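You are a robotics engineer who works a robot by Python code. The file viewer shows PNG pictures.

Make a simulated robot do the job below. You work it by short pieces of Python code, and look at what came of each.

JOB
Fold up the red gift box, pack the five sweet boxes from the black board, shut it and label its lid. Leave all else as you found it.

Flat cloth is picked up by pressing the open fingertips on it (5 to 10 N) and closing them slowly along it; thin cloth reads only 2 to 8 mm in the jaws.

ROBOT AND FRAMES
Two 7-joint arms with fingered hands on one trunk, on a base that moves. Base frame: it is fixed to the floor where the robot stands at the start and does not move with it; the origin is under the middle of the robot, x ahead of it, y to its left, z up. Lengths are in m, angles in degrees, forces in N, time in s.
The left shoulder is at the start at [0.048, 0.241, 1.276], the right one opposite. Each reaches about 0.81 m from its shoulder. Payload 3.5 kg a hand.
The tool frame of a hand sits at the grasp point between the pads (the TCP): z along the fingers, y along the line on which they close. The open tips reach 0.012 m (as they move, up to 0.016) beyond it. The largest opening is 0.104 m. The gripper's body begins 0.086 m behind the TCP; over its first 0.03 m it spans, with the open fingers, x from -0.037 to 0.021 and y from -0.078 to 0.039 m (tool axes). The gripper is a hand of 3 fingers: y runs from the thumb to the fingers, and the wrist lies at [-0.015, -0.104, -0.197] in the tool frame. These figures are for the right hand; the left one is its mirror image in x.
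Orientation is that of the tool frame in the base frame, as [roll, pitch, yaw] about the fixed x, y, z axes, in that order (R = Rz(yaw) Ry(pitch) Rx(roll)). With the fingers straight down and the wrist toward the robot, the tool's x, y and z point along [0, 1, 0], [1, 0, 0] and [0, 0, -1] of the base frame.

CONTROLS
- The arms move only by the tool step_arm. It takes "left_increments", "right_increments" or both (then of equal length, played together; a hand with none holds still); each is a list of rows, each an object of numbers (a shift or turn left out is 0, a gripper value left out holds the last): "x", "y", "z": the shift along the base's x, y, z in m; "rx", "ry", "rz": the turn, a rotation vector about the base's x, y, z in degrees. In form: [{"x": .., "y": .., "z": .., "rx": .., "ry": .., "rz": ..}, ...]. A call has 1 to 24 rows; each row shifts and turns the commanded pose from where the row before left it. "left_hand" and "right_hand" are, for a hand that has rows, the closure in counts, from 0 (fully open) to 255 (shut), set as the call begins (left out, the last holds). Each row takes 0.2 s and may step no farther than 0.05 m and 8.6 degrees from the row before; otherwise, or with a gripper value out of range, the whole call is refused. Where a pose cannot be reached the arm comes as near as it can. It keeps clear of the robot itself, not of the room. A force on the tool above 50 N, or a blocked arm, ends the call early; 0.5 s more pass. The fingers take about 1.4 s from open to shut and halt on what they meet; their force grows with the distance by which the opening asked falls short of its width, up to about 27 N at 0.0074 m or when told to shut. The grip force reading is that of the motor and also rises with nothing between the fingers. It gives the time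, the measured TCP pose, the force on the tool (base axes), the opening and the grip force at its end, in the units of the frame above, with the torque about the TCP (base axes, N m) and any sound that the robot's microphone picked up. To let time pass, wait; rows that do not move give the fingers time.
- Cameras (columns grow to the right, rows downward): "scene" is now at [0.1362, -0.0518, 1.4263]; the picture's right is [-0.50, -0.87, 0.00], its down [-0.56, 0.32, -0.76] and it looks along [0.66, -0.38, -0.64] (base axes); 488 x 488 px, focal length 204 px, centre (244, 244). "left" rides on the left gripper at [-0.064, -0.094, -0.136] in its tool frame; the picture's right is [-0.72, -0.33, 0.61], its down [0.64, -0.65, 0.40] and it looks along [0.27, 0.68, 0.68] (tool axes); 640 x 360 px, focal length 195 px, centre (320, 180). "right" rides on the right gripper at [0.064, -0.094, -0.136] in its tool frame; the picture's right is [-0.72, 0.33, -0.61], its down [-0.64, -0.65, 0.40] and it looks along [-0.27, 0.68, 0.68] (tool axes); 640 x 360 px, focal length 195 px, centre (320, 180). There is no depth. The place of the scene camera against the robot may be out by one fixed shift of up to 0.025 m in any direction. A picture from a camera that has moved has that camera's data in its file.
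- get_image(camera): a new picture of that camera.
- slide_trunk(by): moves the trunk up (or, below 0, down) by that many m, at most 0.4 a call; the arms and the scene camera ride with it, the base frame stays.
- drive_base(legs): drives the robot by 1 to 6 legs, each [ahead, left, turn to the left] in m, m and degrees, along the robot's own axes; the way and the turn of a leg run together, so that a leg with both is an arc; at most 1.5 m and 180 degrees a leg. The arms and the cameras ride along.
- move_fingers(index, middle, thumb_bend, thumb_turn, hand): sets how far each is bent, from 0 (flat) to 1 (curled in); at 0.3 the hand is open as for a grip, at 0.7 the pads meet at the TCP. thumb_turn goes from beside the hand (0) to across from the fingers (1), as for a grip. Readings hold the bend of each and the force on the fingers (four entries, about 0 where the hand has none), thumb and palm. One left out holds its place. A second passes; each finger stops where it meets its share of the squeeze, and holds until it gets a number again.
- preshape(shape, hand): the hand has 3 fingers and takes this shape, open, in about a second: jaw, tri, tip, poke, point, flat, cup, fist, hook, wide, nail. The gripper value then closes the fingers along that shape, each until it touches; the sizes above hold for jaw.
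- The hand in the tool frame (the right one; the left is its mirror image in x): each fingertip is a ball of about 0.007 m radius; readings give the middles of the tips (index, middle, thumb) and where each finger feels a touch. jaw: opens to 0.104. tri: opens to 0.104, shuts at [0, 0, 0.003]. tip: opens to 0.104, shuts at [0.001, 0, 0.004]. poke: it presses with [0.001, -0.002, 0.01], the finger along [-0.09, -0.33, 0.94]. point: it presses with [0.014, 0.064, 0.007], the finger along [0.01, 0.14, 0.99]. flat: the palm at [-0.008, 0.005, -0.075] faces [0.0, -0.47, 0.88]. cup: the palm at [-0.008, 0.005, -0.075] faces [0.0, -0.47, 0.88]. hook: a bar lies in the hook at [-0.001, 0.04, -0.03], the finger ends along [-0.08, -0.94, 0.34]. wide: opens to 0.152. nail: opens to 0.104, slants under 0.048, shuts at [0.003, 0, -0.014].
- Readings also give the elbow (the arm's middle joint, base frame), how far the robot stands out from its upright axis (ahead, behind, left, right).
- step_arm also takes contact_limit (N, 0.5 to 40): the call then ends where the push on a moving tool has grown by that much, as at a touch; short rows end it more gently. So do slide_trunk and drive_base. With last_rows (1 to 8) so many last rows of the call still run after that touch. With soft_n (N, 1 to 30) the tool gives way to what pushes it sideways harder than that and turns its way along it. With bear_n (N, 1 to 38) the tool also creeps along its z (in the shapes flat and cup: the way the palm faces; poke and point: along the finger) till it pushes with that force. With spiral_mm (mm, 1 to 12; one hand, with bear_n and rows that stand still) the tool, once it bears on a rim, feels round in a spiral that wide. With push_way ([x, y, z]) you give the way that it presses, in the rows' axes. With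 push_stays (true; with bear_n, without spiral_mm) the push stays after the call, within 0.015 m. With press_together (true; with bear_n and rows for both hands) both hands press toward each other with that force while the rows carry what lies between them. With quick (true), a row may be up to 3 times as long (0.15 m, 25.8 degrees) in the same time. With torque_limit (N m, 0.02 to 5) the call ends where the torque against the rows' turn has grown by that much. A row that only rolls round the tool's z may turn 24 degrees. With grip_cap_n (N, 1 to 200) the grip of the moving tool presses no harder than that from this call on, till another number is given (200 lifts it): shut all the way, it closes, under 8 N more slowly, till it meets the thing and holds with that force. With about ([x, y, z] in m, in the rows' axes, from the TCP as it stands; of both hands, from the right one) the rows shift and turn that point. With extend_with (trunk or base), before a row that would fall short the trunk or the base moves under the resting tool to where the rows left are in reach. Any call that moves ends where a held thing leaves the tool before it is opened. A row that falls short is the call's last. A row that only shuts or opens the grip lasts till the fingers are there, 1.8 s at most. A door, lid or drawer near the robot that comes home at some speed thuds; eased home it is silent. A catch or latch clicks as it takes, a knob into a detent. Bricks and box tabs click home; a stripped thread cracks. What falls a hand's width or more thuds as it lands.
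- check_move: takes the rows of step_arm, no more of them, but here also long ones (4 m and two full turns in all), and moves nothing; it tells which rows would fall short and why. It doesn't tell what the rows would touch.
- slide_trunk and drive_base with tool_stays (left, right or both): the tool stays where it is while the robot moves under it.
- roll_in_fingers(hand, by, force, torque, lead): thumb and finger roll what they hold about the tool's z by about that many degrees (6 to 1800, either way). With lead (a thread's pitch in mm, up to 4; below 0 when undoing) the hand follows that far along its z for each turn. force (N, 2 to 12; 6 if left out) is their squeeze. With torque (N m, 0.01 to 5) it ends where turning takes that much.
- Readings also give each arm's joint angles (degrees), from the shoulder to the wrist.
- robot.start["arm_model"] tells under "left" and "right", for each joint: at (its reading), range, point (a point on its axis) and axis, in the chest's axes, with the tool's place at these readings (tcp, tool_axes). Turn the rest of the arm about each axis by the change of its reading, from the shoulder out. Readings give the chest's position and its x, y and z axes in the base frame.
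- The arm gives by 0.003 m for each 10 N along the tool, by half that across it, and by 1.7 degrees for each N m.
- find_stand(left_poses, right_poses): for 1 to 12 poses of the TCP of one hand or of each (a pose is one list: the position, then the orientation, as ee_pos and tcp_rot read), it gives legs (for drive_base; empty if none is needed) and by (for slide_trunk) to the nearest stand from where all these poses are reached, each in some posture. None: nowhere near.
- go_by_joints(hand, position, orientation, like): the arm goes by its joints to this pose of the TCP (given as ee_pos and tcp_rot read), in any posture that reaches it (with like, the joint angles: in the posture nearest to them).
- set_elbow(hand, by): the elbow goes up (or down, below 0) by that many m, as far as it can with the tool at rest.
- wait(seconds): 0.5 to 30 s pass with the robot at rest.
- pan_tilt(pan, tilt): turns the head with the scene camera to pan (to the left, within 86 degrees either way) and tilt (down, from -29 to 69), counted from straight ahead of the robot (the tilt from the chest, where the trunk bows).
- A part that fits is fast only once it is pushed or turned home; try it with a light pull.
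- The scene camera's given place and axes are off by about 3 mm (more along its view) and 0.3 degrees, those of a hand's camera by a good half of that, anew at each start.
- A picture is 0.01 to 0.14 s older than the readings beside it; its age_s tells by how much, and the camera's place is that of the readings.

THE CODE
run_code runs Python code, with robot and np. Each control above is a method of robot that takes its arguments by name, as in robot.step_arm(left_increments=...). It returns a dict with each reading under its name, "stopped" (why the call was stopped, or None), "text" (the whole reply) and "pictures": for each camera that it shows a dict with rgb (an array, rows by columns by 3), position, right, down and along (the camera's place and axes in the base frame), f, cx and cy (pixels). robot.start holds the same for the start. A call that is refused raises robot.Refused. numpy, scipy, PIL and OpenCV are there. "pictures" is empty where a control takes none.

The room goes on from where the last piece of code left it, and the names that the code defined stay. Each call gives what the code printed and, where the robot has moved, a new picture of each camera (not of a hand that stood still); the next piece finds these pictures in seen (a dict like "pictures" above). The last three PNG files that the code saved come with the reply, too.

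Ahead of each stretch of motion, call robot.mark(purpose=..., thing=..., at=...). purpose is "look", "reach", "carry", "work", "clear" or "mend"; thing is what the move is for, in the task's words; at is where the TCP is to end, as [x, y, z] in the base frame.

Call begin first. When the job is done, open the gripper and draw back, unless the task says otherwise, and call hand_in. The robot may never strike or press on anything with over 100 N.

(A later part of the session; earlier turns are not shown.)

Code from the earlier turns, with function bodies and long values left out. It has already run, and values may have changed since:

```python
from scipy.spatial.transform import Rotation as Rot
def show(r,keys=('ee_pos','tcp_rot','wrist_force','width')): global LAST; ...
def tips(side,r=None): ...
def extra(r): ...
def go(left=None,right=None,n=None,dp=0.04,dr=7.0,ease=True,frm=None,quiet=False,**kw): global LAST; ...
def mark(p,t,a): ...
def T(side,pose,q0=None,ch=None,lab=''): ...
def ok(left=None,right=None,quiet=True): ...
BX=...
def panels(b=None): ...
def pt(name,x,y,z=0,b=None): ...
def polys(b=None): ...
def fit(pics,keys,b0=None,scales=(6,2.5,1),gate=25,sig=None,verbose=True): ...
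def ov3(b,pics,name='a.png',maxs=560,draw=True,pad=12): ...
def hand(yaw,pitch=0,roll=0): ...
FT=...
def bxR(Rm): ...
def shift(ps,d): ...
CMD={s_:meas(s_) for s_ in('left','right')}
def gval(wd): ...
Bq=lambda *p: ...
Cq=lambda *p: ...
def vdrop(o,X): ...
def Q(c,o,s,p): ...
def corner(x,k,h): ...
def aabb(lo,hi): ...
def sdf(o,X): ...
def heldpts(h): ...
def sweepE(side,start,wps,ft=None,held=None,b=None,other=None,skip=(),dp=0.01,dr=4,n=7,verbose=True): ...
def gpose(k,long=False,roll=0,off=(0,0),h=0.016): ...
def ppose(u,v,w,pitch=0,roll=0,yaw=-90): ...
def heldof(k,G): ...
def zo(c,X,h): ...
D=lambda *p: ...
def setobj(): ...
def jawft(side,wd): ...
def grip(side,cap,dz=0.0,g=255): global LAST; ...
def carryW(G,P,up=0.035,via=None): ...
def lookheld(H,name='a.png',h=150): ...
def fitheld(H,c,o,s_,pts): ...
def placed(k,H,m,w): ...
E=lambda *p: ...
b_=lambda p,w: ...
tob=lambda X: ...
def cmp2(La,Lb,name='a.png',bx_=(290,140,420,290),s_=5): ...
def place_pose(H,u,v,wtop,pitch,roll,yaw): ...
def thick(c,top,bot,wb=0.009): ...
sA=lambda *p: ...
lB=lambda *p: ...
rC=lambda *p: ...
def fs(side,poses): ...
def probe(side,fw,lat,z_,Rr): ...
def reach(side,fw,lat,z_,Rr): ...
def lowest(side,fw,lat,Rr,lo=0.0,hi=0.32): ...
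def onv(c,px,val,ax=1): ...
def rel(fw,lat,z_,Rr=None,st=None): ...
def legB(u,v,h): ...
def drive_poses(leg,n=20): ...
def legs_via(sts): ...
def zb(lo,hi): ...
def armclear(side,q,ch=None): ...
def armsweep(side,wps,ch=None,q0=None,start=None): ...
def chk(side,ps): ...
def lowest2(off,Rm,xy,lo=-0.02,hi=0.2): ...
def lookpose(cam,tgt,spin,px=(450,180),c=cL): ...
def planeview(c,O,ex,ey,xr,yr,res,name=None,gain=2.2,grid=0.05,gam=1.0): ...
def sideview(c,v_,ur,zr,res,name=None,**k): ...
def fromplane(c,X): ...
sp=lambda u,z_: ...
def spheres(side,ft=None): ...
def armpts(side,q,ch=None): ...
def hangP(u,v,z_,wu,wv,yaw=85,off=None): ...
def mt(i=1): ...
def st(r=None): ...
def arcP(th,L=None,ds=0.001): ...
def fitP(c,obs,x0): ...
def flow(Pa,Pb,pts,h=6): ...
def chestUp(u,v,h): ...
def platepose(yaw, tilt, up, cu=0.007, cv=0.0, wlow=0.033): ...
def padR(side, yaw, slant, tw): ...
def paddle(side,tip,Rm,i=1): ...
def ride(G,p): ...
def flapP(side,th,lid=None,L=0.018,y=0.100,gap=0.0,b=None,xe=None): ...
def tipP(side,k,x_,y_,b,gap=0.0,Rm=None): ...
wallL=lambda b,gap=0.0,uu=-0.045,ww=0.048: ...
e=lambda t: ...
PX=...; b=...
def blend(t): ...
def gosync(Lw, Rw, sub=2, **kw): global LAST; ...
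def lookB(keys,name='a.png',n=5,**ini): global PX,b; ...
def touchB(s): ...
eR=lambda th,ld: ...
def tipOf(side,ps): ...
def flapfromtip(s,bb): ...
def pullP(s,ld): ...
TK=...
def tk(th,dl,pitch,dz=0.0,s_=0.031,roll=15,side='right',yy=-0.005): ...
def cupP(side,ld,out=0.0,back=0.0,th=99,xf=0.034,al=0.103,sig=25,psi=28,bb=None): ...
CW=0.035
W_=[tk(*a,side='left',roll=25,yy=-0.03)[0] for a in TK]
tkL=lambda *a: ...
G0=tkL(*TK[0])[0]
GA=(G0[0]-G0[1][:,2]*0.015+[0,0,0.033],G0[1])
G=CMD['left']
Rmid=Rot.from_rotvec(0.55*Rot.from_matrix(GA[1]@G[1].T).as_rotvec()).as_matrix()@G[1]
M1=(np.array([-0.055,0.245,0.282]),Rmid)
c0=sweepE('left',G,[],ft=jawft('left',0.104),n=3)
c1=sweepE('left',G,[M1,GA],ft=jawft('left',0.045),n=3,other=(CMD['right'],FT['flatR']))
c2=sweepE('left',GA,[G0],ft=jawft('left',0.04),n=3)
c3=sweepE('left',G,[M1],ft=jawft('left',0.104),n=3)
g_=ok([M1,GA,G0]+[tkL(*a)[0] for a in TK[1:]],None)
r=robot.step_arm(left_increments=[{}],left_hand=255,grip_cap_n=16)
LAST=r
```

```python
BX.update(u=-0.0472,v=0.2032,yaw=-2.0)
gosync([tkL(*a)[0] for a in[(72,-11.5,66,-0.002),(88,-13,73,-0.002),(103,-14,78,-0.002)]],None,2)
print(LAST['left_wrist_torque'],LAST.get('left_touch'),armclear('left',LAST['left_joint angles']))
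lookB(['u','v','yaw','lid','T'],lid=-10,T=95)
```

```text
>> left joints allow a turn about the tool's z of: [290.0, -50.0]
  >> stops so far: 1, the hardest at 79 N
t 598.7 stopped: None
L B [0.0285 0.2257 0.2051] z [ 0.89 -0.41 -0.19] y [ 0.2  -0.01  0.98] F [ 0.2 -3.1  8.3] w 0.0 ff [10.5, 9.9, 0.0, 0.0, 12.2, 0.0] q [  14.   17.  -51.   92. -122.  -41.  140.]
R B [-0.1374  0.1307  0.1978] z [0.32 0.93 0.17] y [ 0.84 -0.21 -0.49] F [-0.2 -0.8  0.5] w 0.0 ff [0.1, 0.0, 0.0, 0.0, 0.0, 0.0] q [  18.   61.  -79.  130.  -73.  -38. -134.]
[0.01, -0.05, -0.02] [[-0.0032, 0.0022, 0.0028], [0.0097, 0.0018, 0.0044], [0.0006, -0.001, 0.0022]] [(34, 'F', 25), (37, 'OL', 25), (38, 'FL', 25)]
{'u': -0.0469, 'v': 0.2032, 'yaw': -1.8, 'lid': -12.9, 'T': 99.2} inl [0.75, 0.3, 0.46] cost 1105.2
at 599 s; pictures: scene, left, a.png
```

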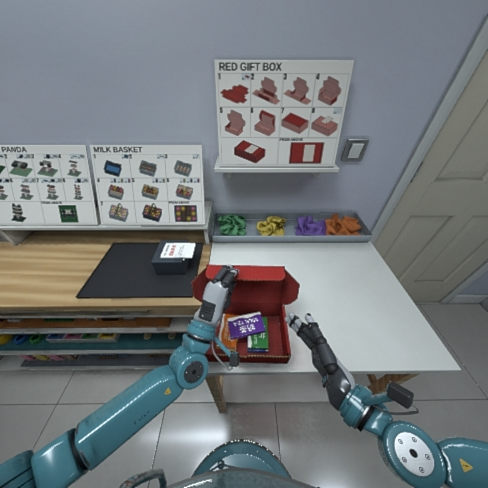

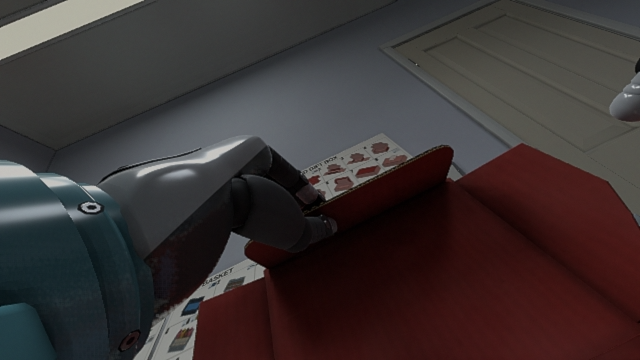

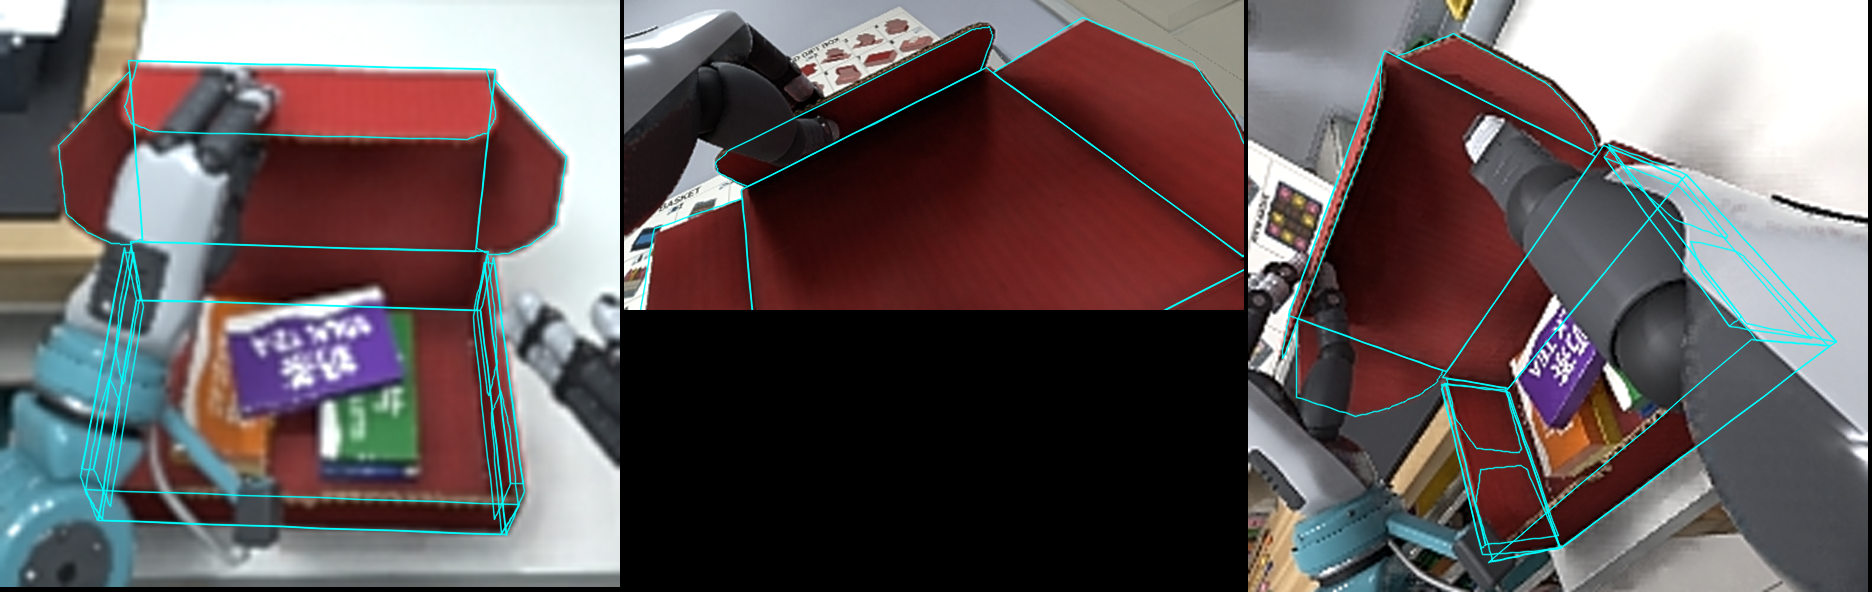

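```python
REV=[tkL(*a)[0] for a in[(86,-12,71,-0.001),(70,-8,62,0),(55,-4,52,0)]]
OUT=(REV[-1][0]-REV[-1][1][:,2]*0.05,REV[-1][1])
BX.update(T=55,lid=0)
LP=cupP('left',0,out=0.045,back=0.006);RP=cupP('right',0,out=0.045,back=0.006)
def slerpR(R0,R1,f): return Rot.from_rotvec(f*Rot.from_matrix(R1@R0.T).as_rotvec()).as_matrix()@R0
for mp,Rm in[([-0.04,0.33,0.28],bxR(hand(0,25,-40))),([-0.03,0.35,0.27],bxR(hand(-10,15,-50)))]:
    ML=(np.array(mp),Rm);ML2=(LP[0]+[-0.005,0.025,0.045],slerpR(Rm,LP[1],0.7))
    sweepE('left',OUT,[ML,ML2,LP],ft=jawft('left',CW),n=3)
    print(ok(REV+[OUT,ML,ML2,LP,cupP('left',0),cupP('left',35),cupP('left',65),cupP('left',85,out=0.006)],None,quiet=False))
MR=(np.array([-0.06,0.04,0.18]),slerpR(CMD['right'][1],RP[1],0.5))
sweepE('right',CMD['right'],[],ft=jawft('right',0.104),n=3);sweepE('right',CMD['right'],[MR,RP],ft=jawft('right',0.05),n=3)
print(ok(None,[MR,RP,cupP('right',0),cupP('right',35),cupP('right',65),cupP('right',85,out=0.006)],quiet=False));print(LP[0],RP[0])
```

```text
[(12, 'DL', 'thumbtip', '26/26'), (18, 'T', 'middletip', '1/26'), (18, 'lid', 'indextip', '26/26')]
['every row is in reach', 'left fingertips at the last pose, as now bent (base frame): [[0.463, -0.06, 0.872], [0.475, -0.055, 0.87], [0.462, -0.053, 0.862]]']
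True
[(12, 'DL', 'thumbtip', '28/28'), (17, 'T', 'middletip', '5/28'), (18, 'lid', 'indextip', '28/28')]
['every row is in reach', 'left fingertips at the last pose, as now bent (base frame): [[0.463, -0.06, 0.872], [0.475, -0.055, 0.869], [0.462, -0.053, 0.862]]']
True
[(66, 'SR', 'middle1', '1/1'), (67, 'OR', 'middle1', '1/1'), (68, 'IR', 'middle1', '1/1')]
[(-3, 'DR', 'indextip', '15/22'), (17, 'lid', 'indextip', '21/22'), (41, 'T', 'indextip', '20/22')]
['every row is in reach', 'right fingertips at the last pose, as now bent (base frame): [[0.493, -0.248, 0.961], [0.517, -0.248, 0.968], [0.447, -0.275, 0.949]]']
True
[0.0352 0.3488 0.1682] [0.0248 0.0522 0.1682]
at 599 s; pictures: scene
```

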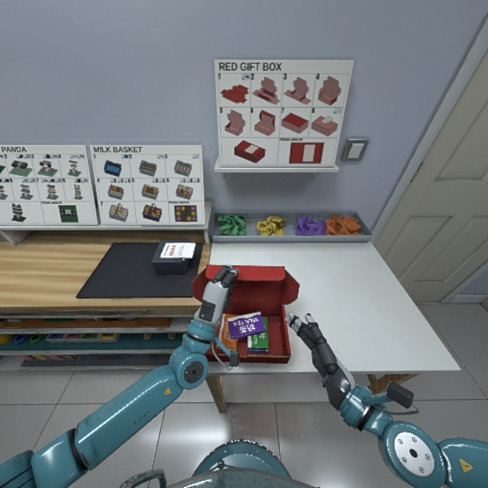

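```python
mark('clear','tuck flap of the red gift box',OUT[0])
gosync(REV,None,2)
if not LAST['stopped']:
    r=robot.step_arm(left_increments=[{}],left_hand=gval(CW),grip_cap_n=200);LAST=r;print(r['stopped'],r['left_width'],r['left_finger forces'])
    go([OUT],None,n=4)
    lookB(['u','v','yaw','lid','T','DL','DR'],lid=-3,T=55)
```

```text
>> left joints allow a turn about the tool's z of: [320.0, -30.0]
  >> stops so far: 1, the hardest at 79 N
t 600.3 stopped: None
L B [0.0142 0.2291 0.2282] z [ 0.72 -0.4  -0.57] y [ 0.62 -0.02  0.79] F [-0.4  0.9  0.4] w 0.0 ff [10.1, 5.8, 0.0, 0.0, 15.8, 0.1] q [  9.  17. -43. 119. -44. -35.  69.]
R B [-0.1371  0.1312  0.1979] z [0.32 0.93 0.17] y [ 0.84 -0.21 -0.49] F [ 0.1  0.2 -0.2] w 0.0 ff [0.1, 0.0, 0.0, 0.0, 0.1, 0.0] q [  18.   61.  -79.  130.  -72.  -38. -134.]
None 0.0348 [0.0, 0.0, 0.0, 0.0, 0.1, 0.0]
  >> left joints allow a turn about the tool's z of: [140.0, -30.0]
  >> stops so far: 1, the hardest at 79 N
left err mm [-1.4  0.7  2.2] deg 0.2
t 603.2 stopped: None
L B [-0.0217  0.248   0.2573] z [ 0.72 -0.4  -0.57] y [ 0.62 -0.02  0.79] F [ 0.2 -0.5  0.1] w 0.0351 ff [0.0, 0.1, 0.0, 0.0, 0.0, 0.0] q [  6.  22. -44. 131. -41. -41.  65.]
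R B [-0.137   0.131   0.1978] z [0.32 0.93 0.17] y [ 0.84 -0.21 -0.49] F [-0.4 -0.2  1. ] w 0.0 ff [0.0, 0.1, 0.0, 0.1, 0.1, 0.1] q [  18.   61.  -79.  130.  -73.  -38. -134.]
{'u': -0.0448, 'v': 0.2061, 'yaw': -1.3, 'lid': 0.3, 'T': 53.5, 'DL': 66.1, 'DR': 50.3} inl [0.71, 0.41, 0.45] cost 993.9
at 603 s; pictures: scene, left, a.png
```

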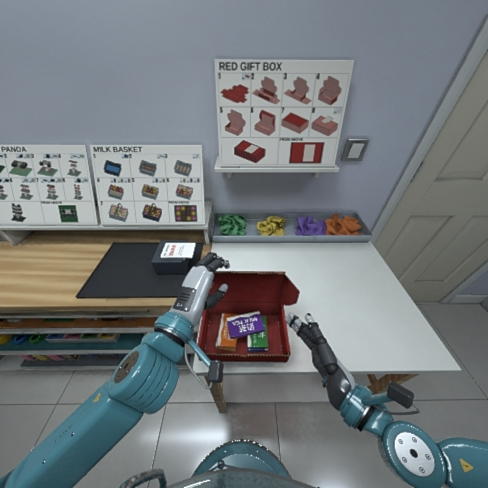

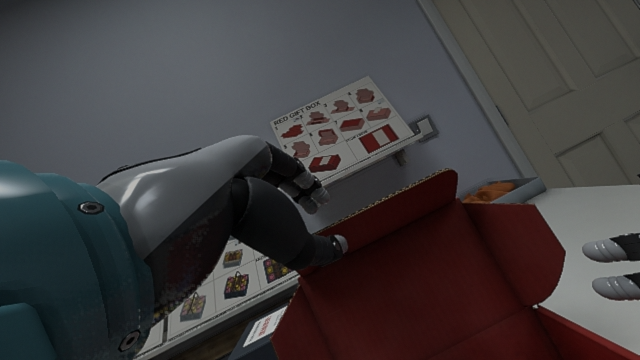

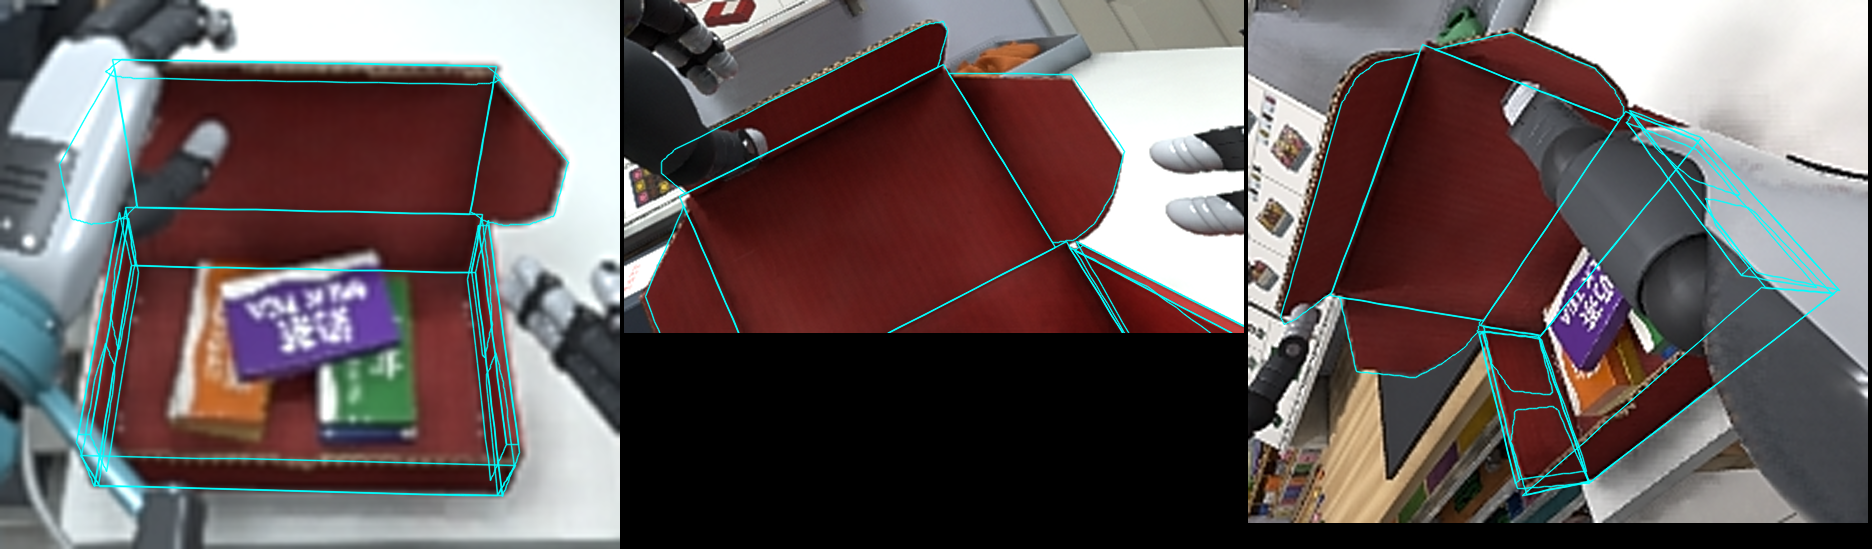

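```python
BX.update(u=-0.0455,v=0.205,yaw=-1.5,lid=0.5,T=52,DL=55,DR=52)
LP=cupP('left',0.5,out=0.046,back=0.005);RP=cupP('right',0.5,out=0.046,back=0.005)
Rm=bxR(hand(0,25,-40));ML=(np.array([-0.04,0.335,0.28]),Rm);ML2=(LP[0]+[-0.005,0.028,0.045],slerpR(Rm,LP[1],0.7))
MR=(np.array([-0.065,0.04,0.18]),slerpR(CMD['right'][1],RP[1],0.4));MR2=(RP[0]+[-0.015,-0.03,0.003],slerpR(CMD['right'][1],RP[1],0.85))
c1=sweepE('left',CMD['left'],[ML,ML2,LP],ft=jawft('left',CW),n=3);c2=min(sweepE('right',CMD['right'],[MR,MR2,RP],ft=jawft('right',w_),n=3) for w_ in(CW,0.06))
g_=ok([ML,ML2,LP],[MR,MR2,RP]);print(g_)
if min(c1,c2)>=6 and g_:
    mark('reach','lid and dust flaps of the red gift box',RP[0])
    LAST=robot.preshape(shape='jaw',hand='right')
    go([ML,ML2,LP],[MR,MR2,RP],right_hand=gval(CW),dp=0.03,dr=8)
    print(LAST['left_fingertips'],LAST['right_fingertips'])
    lookB(['u','v','yaw','lid','T','DL','DR'],n=8)
```

```text
[(12, 'DL', 'thumbtip', '27/27'), (15, 'T', 'middletip', '1/27'), (19, 'lid', 'indextip', '27/27')]
[(9, 'DR', 'indextip', '15/24'), (19, 'lid', 'indextip', '24/24'), (41, 'T', 'indextip', '24/24')]
[(7, 'DR', 'indextip', '14/24'), (21, 'lid', 'indextip', '24/24'), (44, 'T', 'indextip', '24/24')]
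True
  >> left joints allow a turn about the tool's z of: [40.0, -100.0]
  >> right joints allow a turn about the tool's z of: [20.0, -40.0]
  >> stops so far: 1, the hardest at 79 N
left err mm [-1.6 -0.2  0.2] deg 0.5
right err mm [3.  1.9 2.1] deg 0.2
t 607.4 stopped: None
L B [0.0321 0.3522 0.1685] z [-0.52 -0.78 -0.34] y [ 0.85 -0.45 -0.25] F [0.5 0.7 0.5] w 0.0351 ff [0.1, 0.1, 0.1, 0.0, 0.1, 0.0] q [ 49.  37. -51.  64. 122. -65.   2.]
R B [0.0289 0.0556 0.1704] z [-0.47  0.81 -0.34] y [ 0.88  0.4  -0.26] F [ 0.3  0.9 -0.3] w 0.0367 ff [0.0, 0.0, 0.0, 0.0, 0.1, 0.0] q [  88.   42. -130.   69. -165.  -49.  -35.]
[[-0.0059, 0.0252, 0.0044], [0.0113, 0.0237, 0.0041], [0.0003, -0.0256, 0.0036]] [[0.0062, 0.0249, 0.0043], [-0.0113, 0.0248, 0.004], [0.0005, -0.0248, 0.0032]]
{'u': -0.044, 'v': 0.2042, 'yaw': -0.9, 'lid': 1.1, 'T': 46.2, 'DL': 54.2, 'DR': 49.4} inl [0.77, 0.69, 0.59] cost 583.2
at 607 s; pictures: scene, right, left, a.png
```

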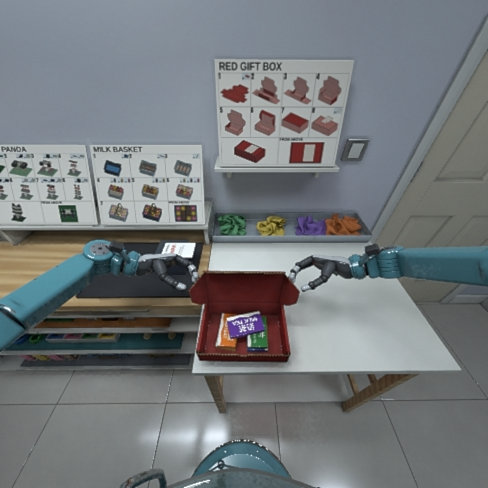

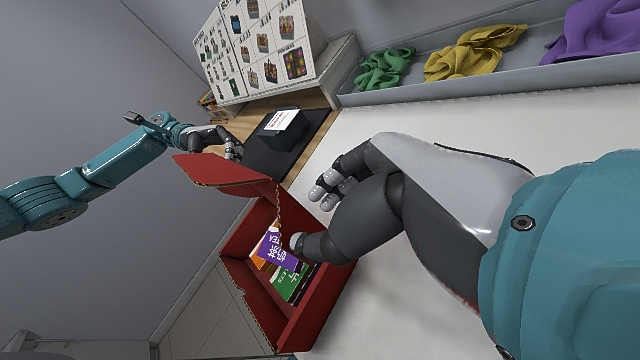

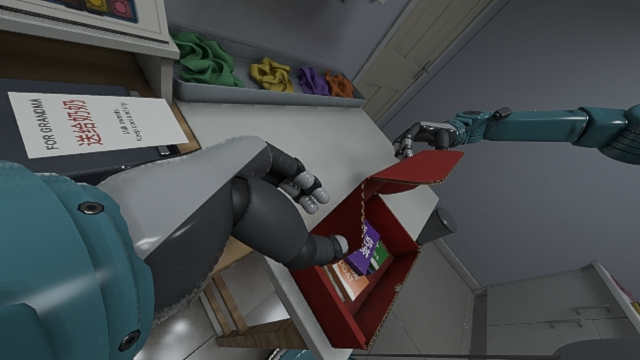

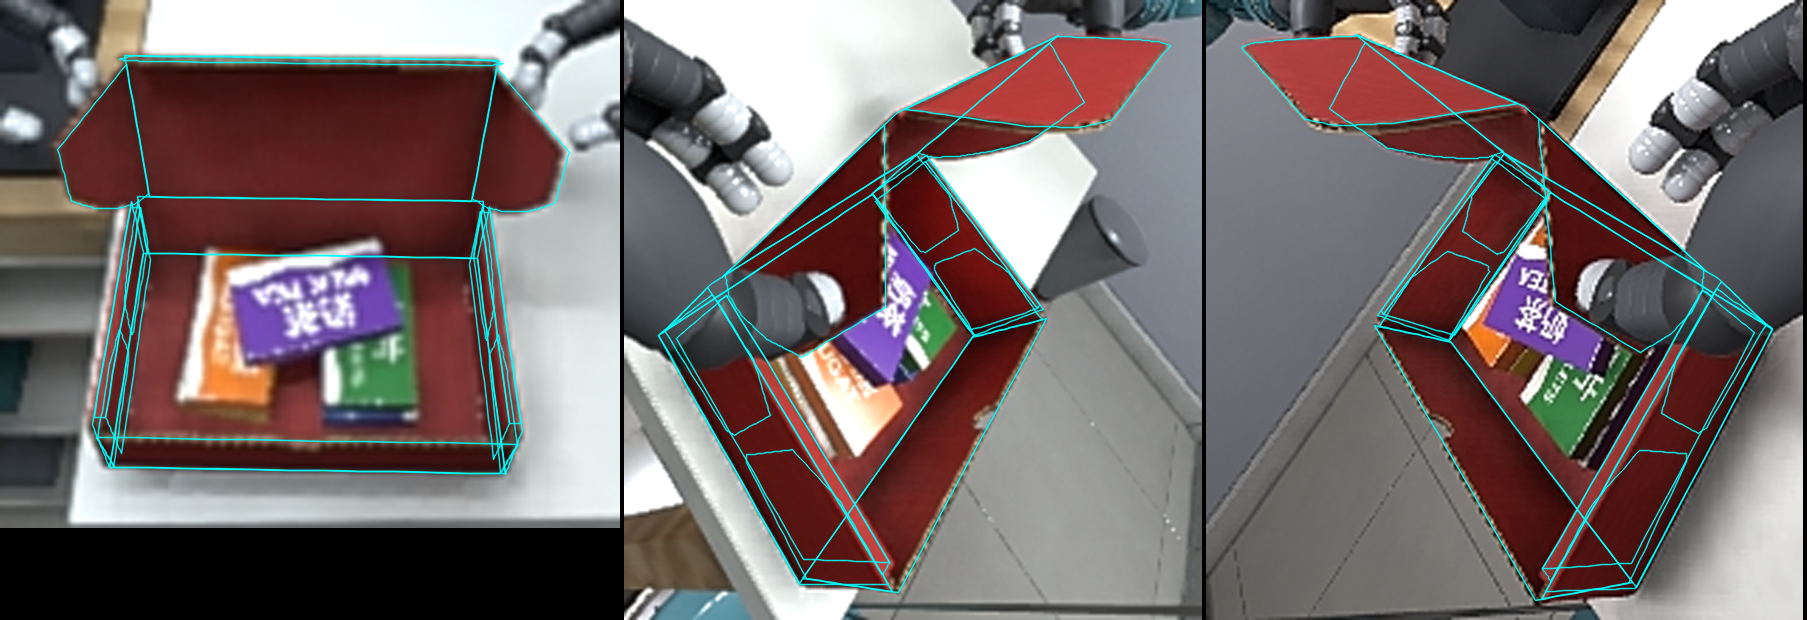

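```python
BX.update({k:b[k] for k in['u','v','yaw','lid','T','DL','DR']})
ld0=BX['lid']
Lw=[cupP('left',ld0,out=o,back=k_) for o,k_ in[(0.032,0.003),(0.02,0.001),(0.008,0.001),(-0.001,0.001)]]
Rw=[cupP('right',ld0,out=o,back=k_) for o,k_ in[(0.032,0.001),(0.02,-0.001),(0.008,-0.001),(-0.001,-0.001)]]
print(ok(Lw,Rw))
mark('work','dust flaps of the red gift box',Rw[-1][0])
gosync(Lw,Rw,2)
lookB(['u','v','yaw','lid','T','DL','DR'],DL=98,DR=98)
def inlid(s,bb):
    M=np.linalg.inv(panels(bb)['lid'][0]);return [(M@np.r_[t,1])[:3].round(4).tolist() for t in tips(s)]
print(inlid('left',b),inlid('right',b))
```

```text
True
  >> left joints allow a turn about the tool's z of: [50.0, -100.0]
  >> right joints allow a turn about the tool's z of: [20.0, -50.0]
  >> stops so far: 1, the hardest at 79 N
t 609.5 stopped: None
L B [0.0266 0.3077 0.17  ] z [-0.5  -0.79 -0.35] y [ 0.86 -0.44 -0.25] F [-0.   1.6  0.5] w 0.0347 ff [0.4, 0.3, 0.0, 0.1, 1.6, 0.1] q [ 48.  35. -52.  70. 118. -58.   7.]
R B [0.0238 0.1027 0.1706] z [-0.48  0.81 -0.34] y [ 0.87  0.42 -0.25] F [ 0.2 -2.3  0.8] w 0.0367 ff [0.2, 0.1, 0.1, 0.1, 2.1, 0.0] q [  90.   37. -132.   73. -159.  -43.  -39.]
{'u': -0.0429, 'v': 0.2038, 'yaw': -0.8, 'lid': 1.3, 'T': 47.5, 'DL': 89.3, 'DR': 97.5} inl [0.7, 0.52, 0.44] cost 867.1
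[[0.0992, 0.088, -0.008], [0.0846, 0.0955, -0.0082], [0.104, 0.113, 0.0364]] [[0.1, -0.0835, -0.0083], [0.0844, -0.091, -0.0078], [0.1048, -0.1087, 0.0362]]
at 610 s; pictures: scene, right, left, a.png
```

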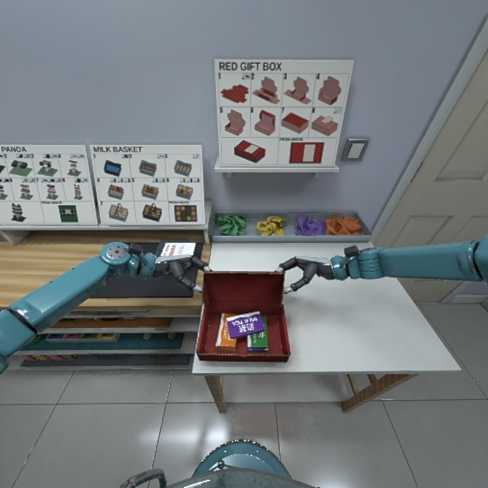

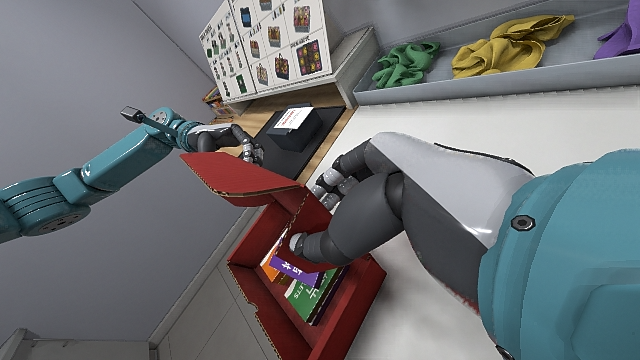

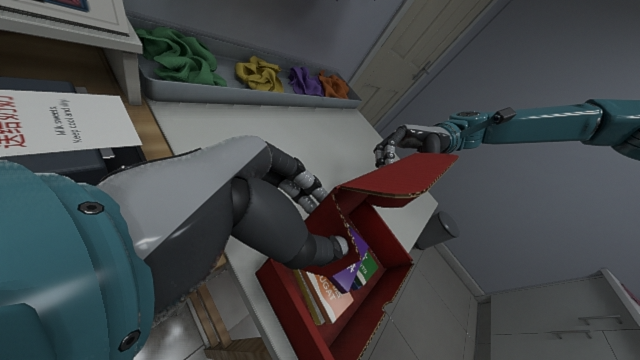

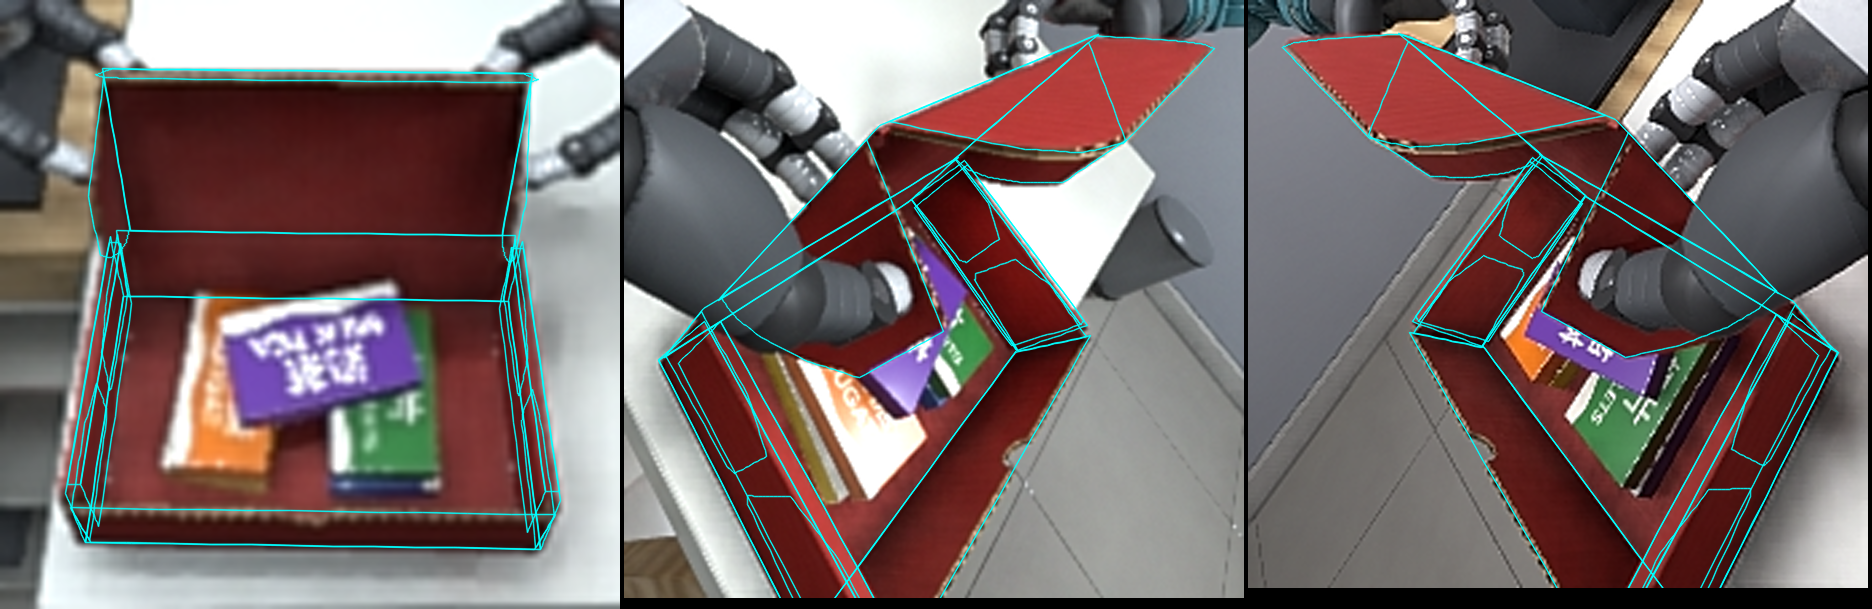

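```python
BX.update({k:b[k] for k in['u','v','yaw','lid','T']});BX.update(DL=97,DR=99)
B0=dict(BX);M0=panels(B0)['lid'][0];C0={'left':shift(CMD['left'],[0,-0.004,0]),'right':CMD['right']}
def pullP(s,ld,out=0.0,bb=None):
    D=panels(dict(B0 if bb is None else bb,lid=ld))['lid'][0]@np.linalg.inv(M0)
    return (D[:3,:3]@C0[s][0]+D[:3,3]+M0[:3,1]*out*(1 if s=='left' else -1),D[:3,:3]@C0[s][1])
lds=[B0['lid'],6,11,16,22,28]
mark('work','lid of the red gift box',pullP('right',65)[0])
gosync([pullP('left',l) for l in lds],[pullP('right',l) for l in lds],2)
lookB(['u','v','yaw','B','lid','T','DL','DR'],lid=26)
print(inlid('left',b),inlid('right',b))
```

```text
>> left joints allow a turn about the tool's z of: [80.0, -180.0]
  >> right joints allow a turn about the tool's z of: [40.0, -80.0]
  >> stops so far: 1, the hardest at 79 N
t 612.5 stopped: None
L B [-0.0172  0.3042  0.1568] z [-0.29 -0.8  -0.53] y [ 0.88 -0.44  0.17] F [0.3 1.6 1.2] w 0.0373 ff [0.8, 0.1, 0.0, 0.0, 1.5, 0.0] q [ 31.  42. -45.  91. 115. -41. -14.]
R B [-0.0197  0.1027  0.155 ] z [-0.28  0.8  -0.53] y [0.9  0.42 0.16] F [-0.4 -1.7  0.8] w 0.0381 ff [0.6, 0.2, 0.1, 0.0, 1.8, 0.1] q [  81.   51. -120.   92. -151.  -28.  -82.]
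{'u': -0.0447, 'v': 0.2028, 'yaw': -0.9, 'B': 85.7, 'lid': 26.6, 'T': 46.1, 'DL': 94.4, 'DR': 99.4} inl [0.68, 0.57, 0.45] cost 819.3
[[0.0988, 0.0851, -0.0084], [0.0842, 0.0926, -0.0089], [0.1044, 0.1112, 0.0359]] [[0.0969, -0.0835, -0.0087], [0.0814, -0.0907, -0.0083], [0.1011, -0.1083, 0.036]]
at 613 s; pictures: scene, right, left, a.png
```

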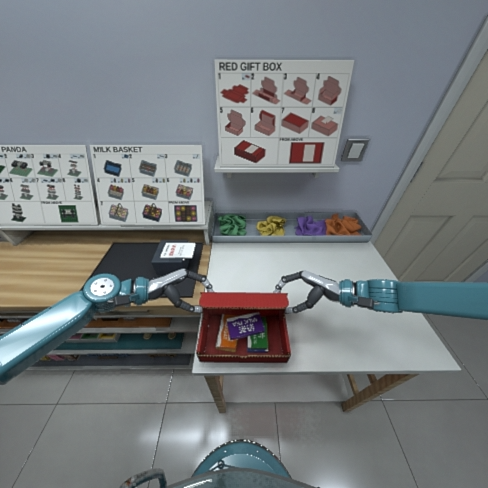

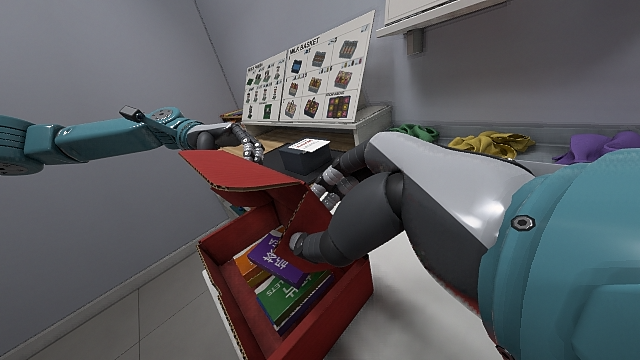

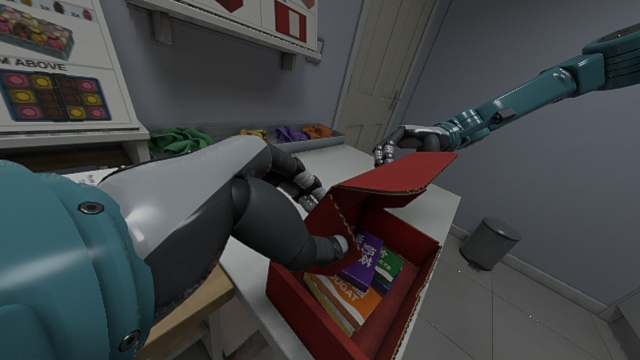

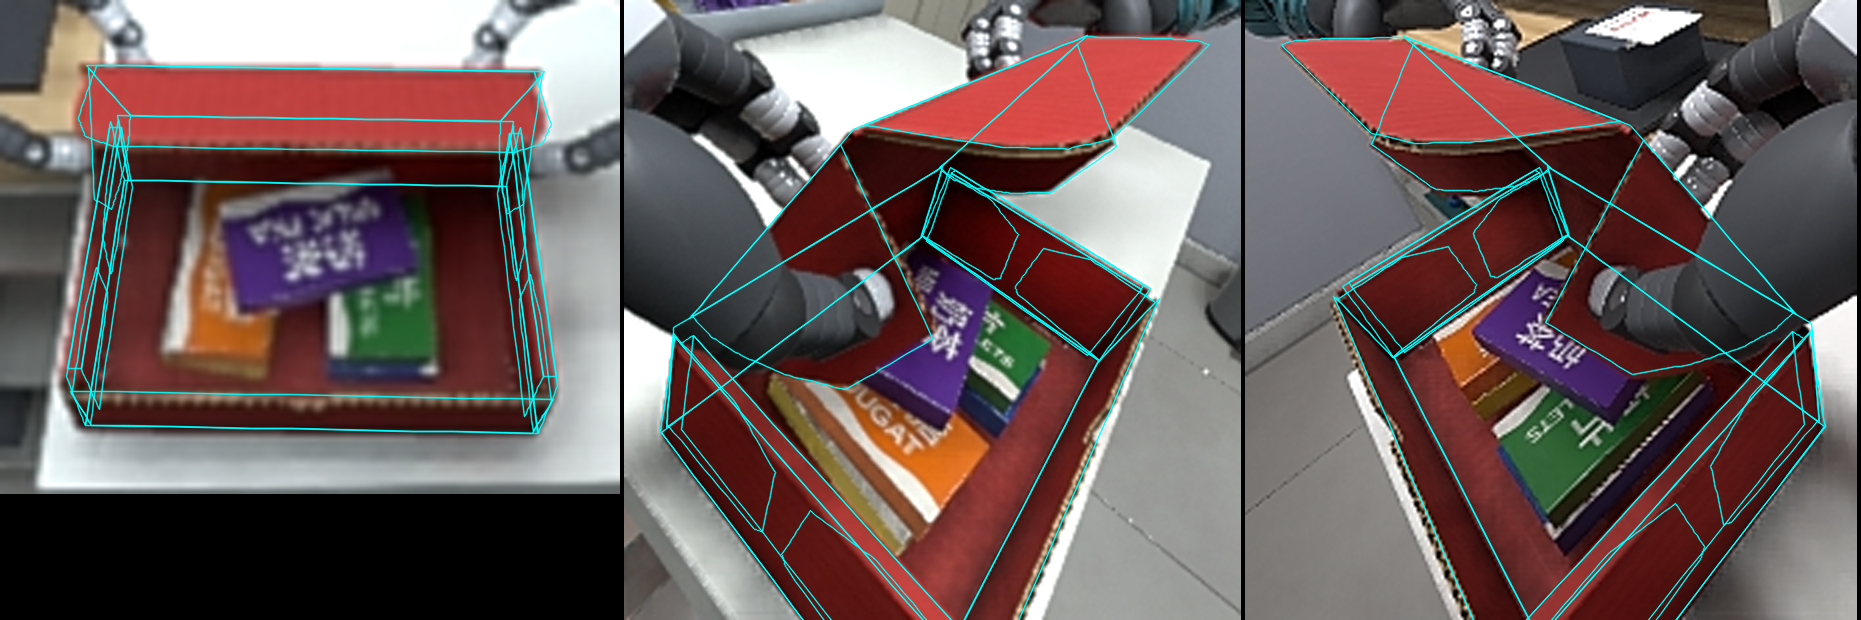

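```python
lds=[34,40,46,52,58,63]
for s in('left','right'): sweepE(s,pullP(s,63),[],b=dict(B0,lid=63),n=5)
gosync([pullP('left',l) for l in lds],[pullP('right',l) for l in lds],2,contact_limit=8)
lookB(['u','v','yaw','B','lid','T'],lid=62,u=b['u'],v=b['v'])
print(inlid('left',b),inlid('right',b));ov3(b,PX,'b.png',maxs=620,draw=False)
```

```text
[(-7, 'DL', 'thumbtip', '1/1'), (-1, 'lid', 'indextip', '1/1'), (13, 'IL', 'thumbtip', '1/1'), (13, 'SL', 'thumb2', '1/1'), (14, 'OL', 'thumb2', '1/1')]
[(-4, 'lid', 'middletip', '1/1'), (-3, 'DR', 'thumbtip', '1/1'), (9, 'SR', 'thumbtip', '1/1'), (10, 'IR', 'thumbtip', '1/1'), (12, 'OR', 'thumb2', '1/1')]
  >> left joints allow a turn about the tool's z of: [140.0, -20.0]
  >> right joints allow a turn about the tool's z of: [30.0, -70.0]
  >> stops so far: 1, the hardest at 79 N
t 615.6 stopped: None
L B [-0.0585  0.3039  0.1131] z [ 0.06 -0.8  -0.6 ] y [ 0.62 -0.44  0.65] F [-0.9  1.5  1.3] w 0.0341 ff [0.1, 0.2, 0.0, 0.0, 1.8, 0.0] q [  7.  33. -26.  94. 122. -41. -68.]
R B [-0.0605  0.103   0.1107] z [ 0.08  0.8  -0.6 ] y [0.64 0.42 0.65] F [ 0.1 -3.1  2.4] w 0.0344 ff [1.1, 0.1, 0.1, 0.1, 2.0, 0.1] q [  50.   55.  -96.   94. -142.  -34. -138.]
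{'u': -0.0477, 'v': 0.2047, 'yaw': -0.7, 'B': 84.1, 'lid': 62.4, 'T': 49.9} inl [0.68, 0.42, 0.35] cost 950.1
[[0.0975, 0.0821, -0.0082], [0.0825, 0.0904, -0.0082], [0.102, 0.1086, 0.036]] [[0.0961, -0.086, -0.0057], [0.0808, -0.0933, -0.0065], [0.0996, -0.1099, 0.0382]]
at 616 s; pictures: scene, right, left, a.png, b.png
```

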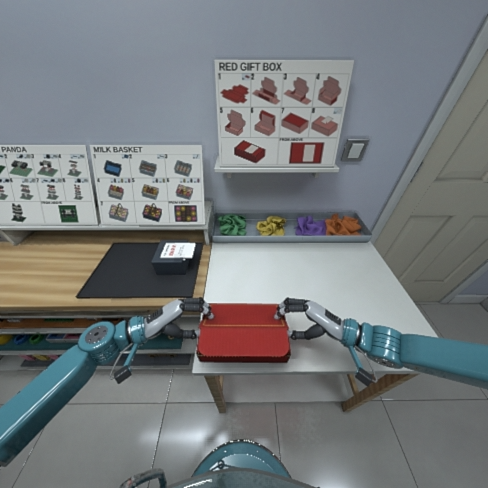

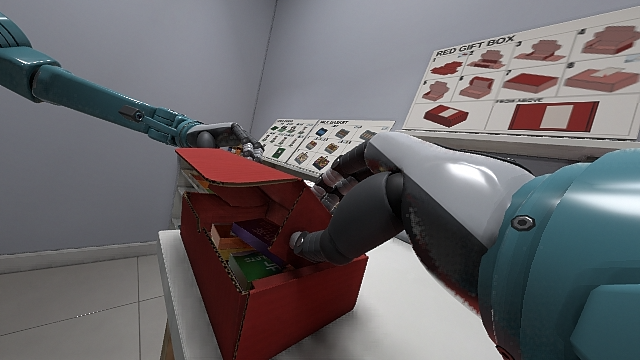

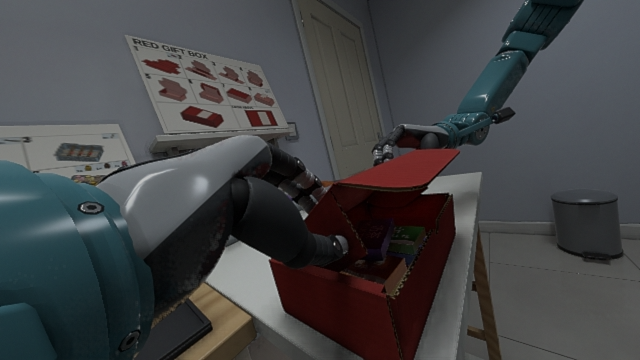

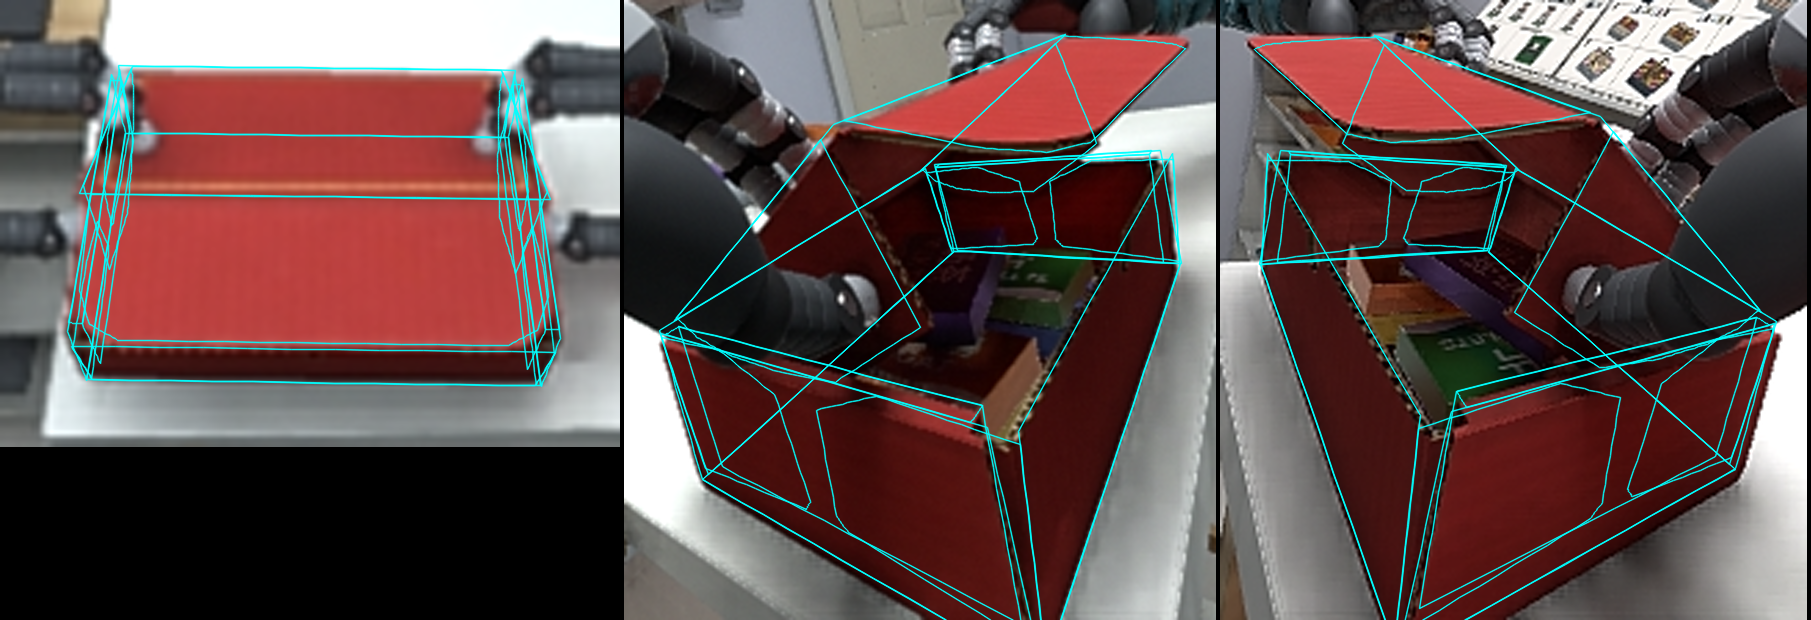

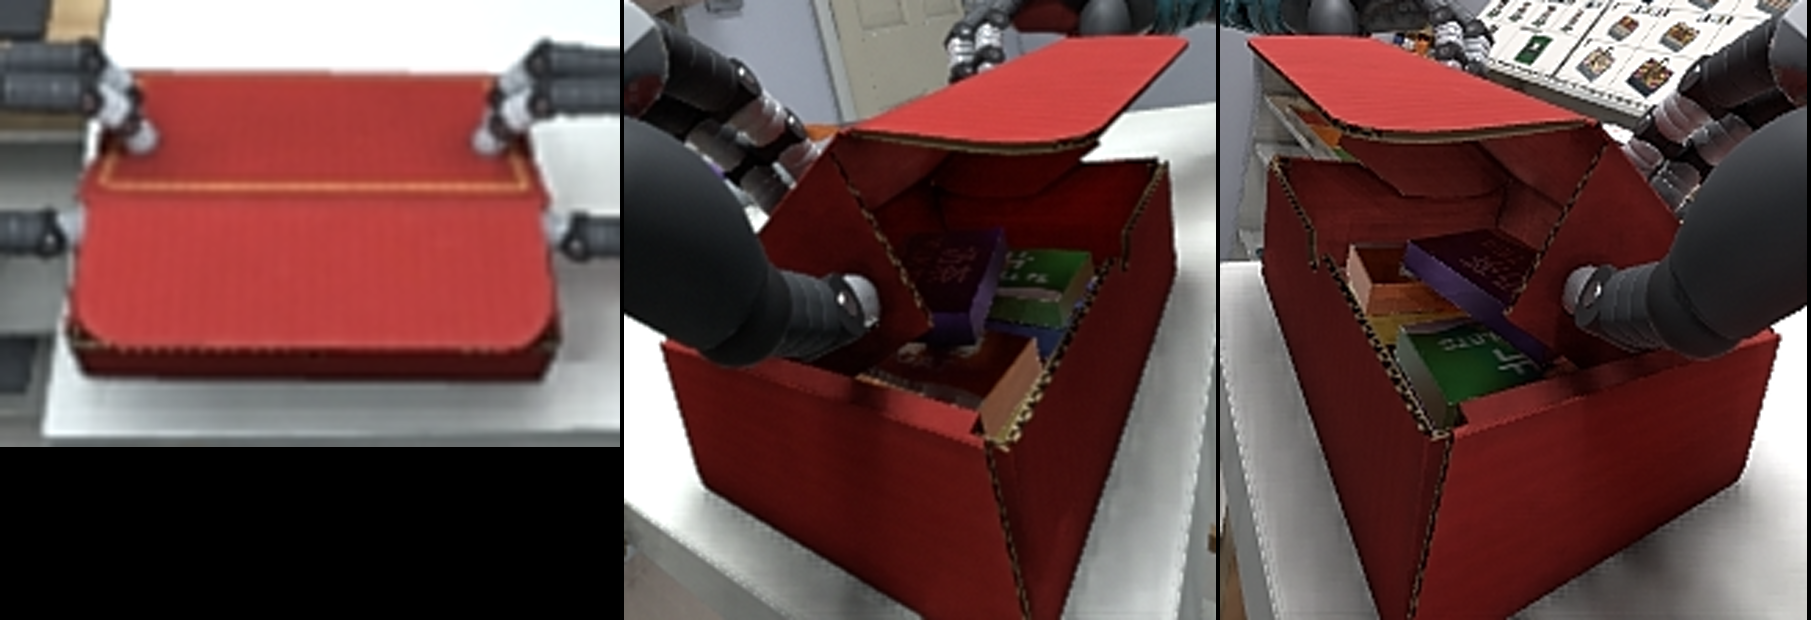

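```python
b=fit(PX,['u','v','w','yaw','B','F','lid','T','DL','DR'],b);ov3(b,PX,'a.png',maxs=620)
for k in('left','right'): fit({k:PX[k]},['u','v','w','yaw','lid','T'],b)
Mb=np.linalg.inv(panels(b)['base'][0]);print([[(Mb@np.r_[t,1])[:3].round(4).tolist() for t in tips(s)] for s in('left','right')])
print(tips('left').round(4),tips('right').round(4));print(polys(b)['SR'].round(4),polys(b)['F'].round(4),polys(b)['lid'].round(4))
```

```text
{'u': -0.0462, 'v': 0.2023, 'w': -0.0008, 'yaw': -0.8, 'B': 85.6, 'F': 85.1, 'lid': 59.8, 'T': 48.9, 'DL': 104.3, 'DR': 111.3} inl [0.68, 0.48, 0.46] cost 820.9
{'u': -0.0464, 'v': 0.2034, 'w': 0.0009, 'yaw': -0.6, 'lid': 60.8, 'T': 47.8} inl [0.48] cost 323.8
{'u': -0.0474, 'v': 0.2012, 'w': 0.0006, 'yaw': -0.7, 'lid': 60.6, 'T': 46.0} inl [0.47] cost 308.8
[[[-0.0022, 0.0845, 0.1303], [0.0104, 0.0928, 0.1221], [-0.0303, 0.1108, 0.0959]], [[-0.0019, -0.0837, 0.1275], [0.0113, -0.0909, 0.1197], [-0.029, -0.1077, 0.0927]]]
[[-0.0471  0.2868  0.1295]
 [-0.0345  0.2949  0.1213]
 [-0.0749  0.3136  0.0951]] [[-0.0493  0.1186  0.1267]
 [-0.0362  0.1113  0.1189]
 [-0.0767  0.0951  0.0919]]
[[-0.1139  0.0843  0.0657]
 [-0.1138  0.0908  0.0657]
 [ 0.0182  0.0888  0.0657]
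 [ 0.0181  0.0823  0.0657]] [[-0.1142  0.3193 -0.0008]
 [-0.1198  0.3194  0.0645]
 [-0.1232  0.0874  0.0645]
 [-0.1176  0.0873 -0.0008]] [[ 0.027   0.0932  0.0645]
 [-0.0848  0.0948  0.1419]
 [-0.0817  0.3108  0.1419]
 [ 0.0302  0.3092  0.0645]]
at 616 s; pictures: a.png
```

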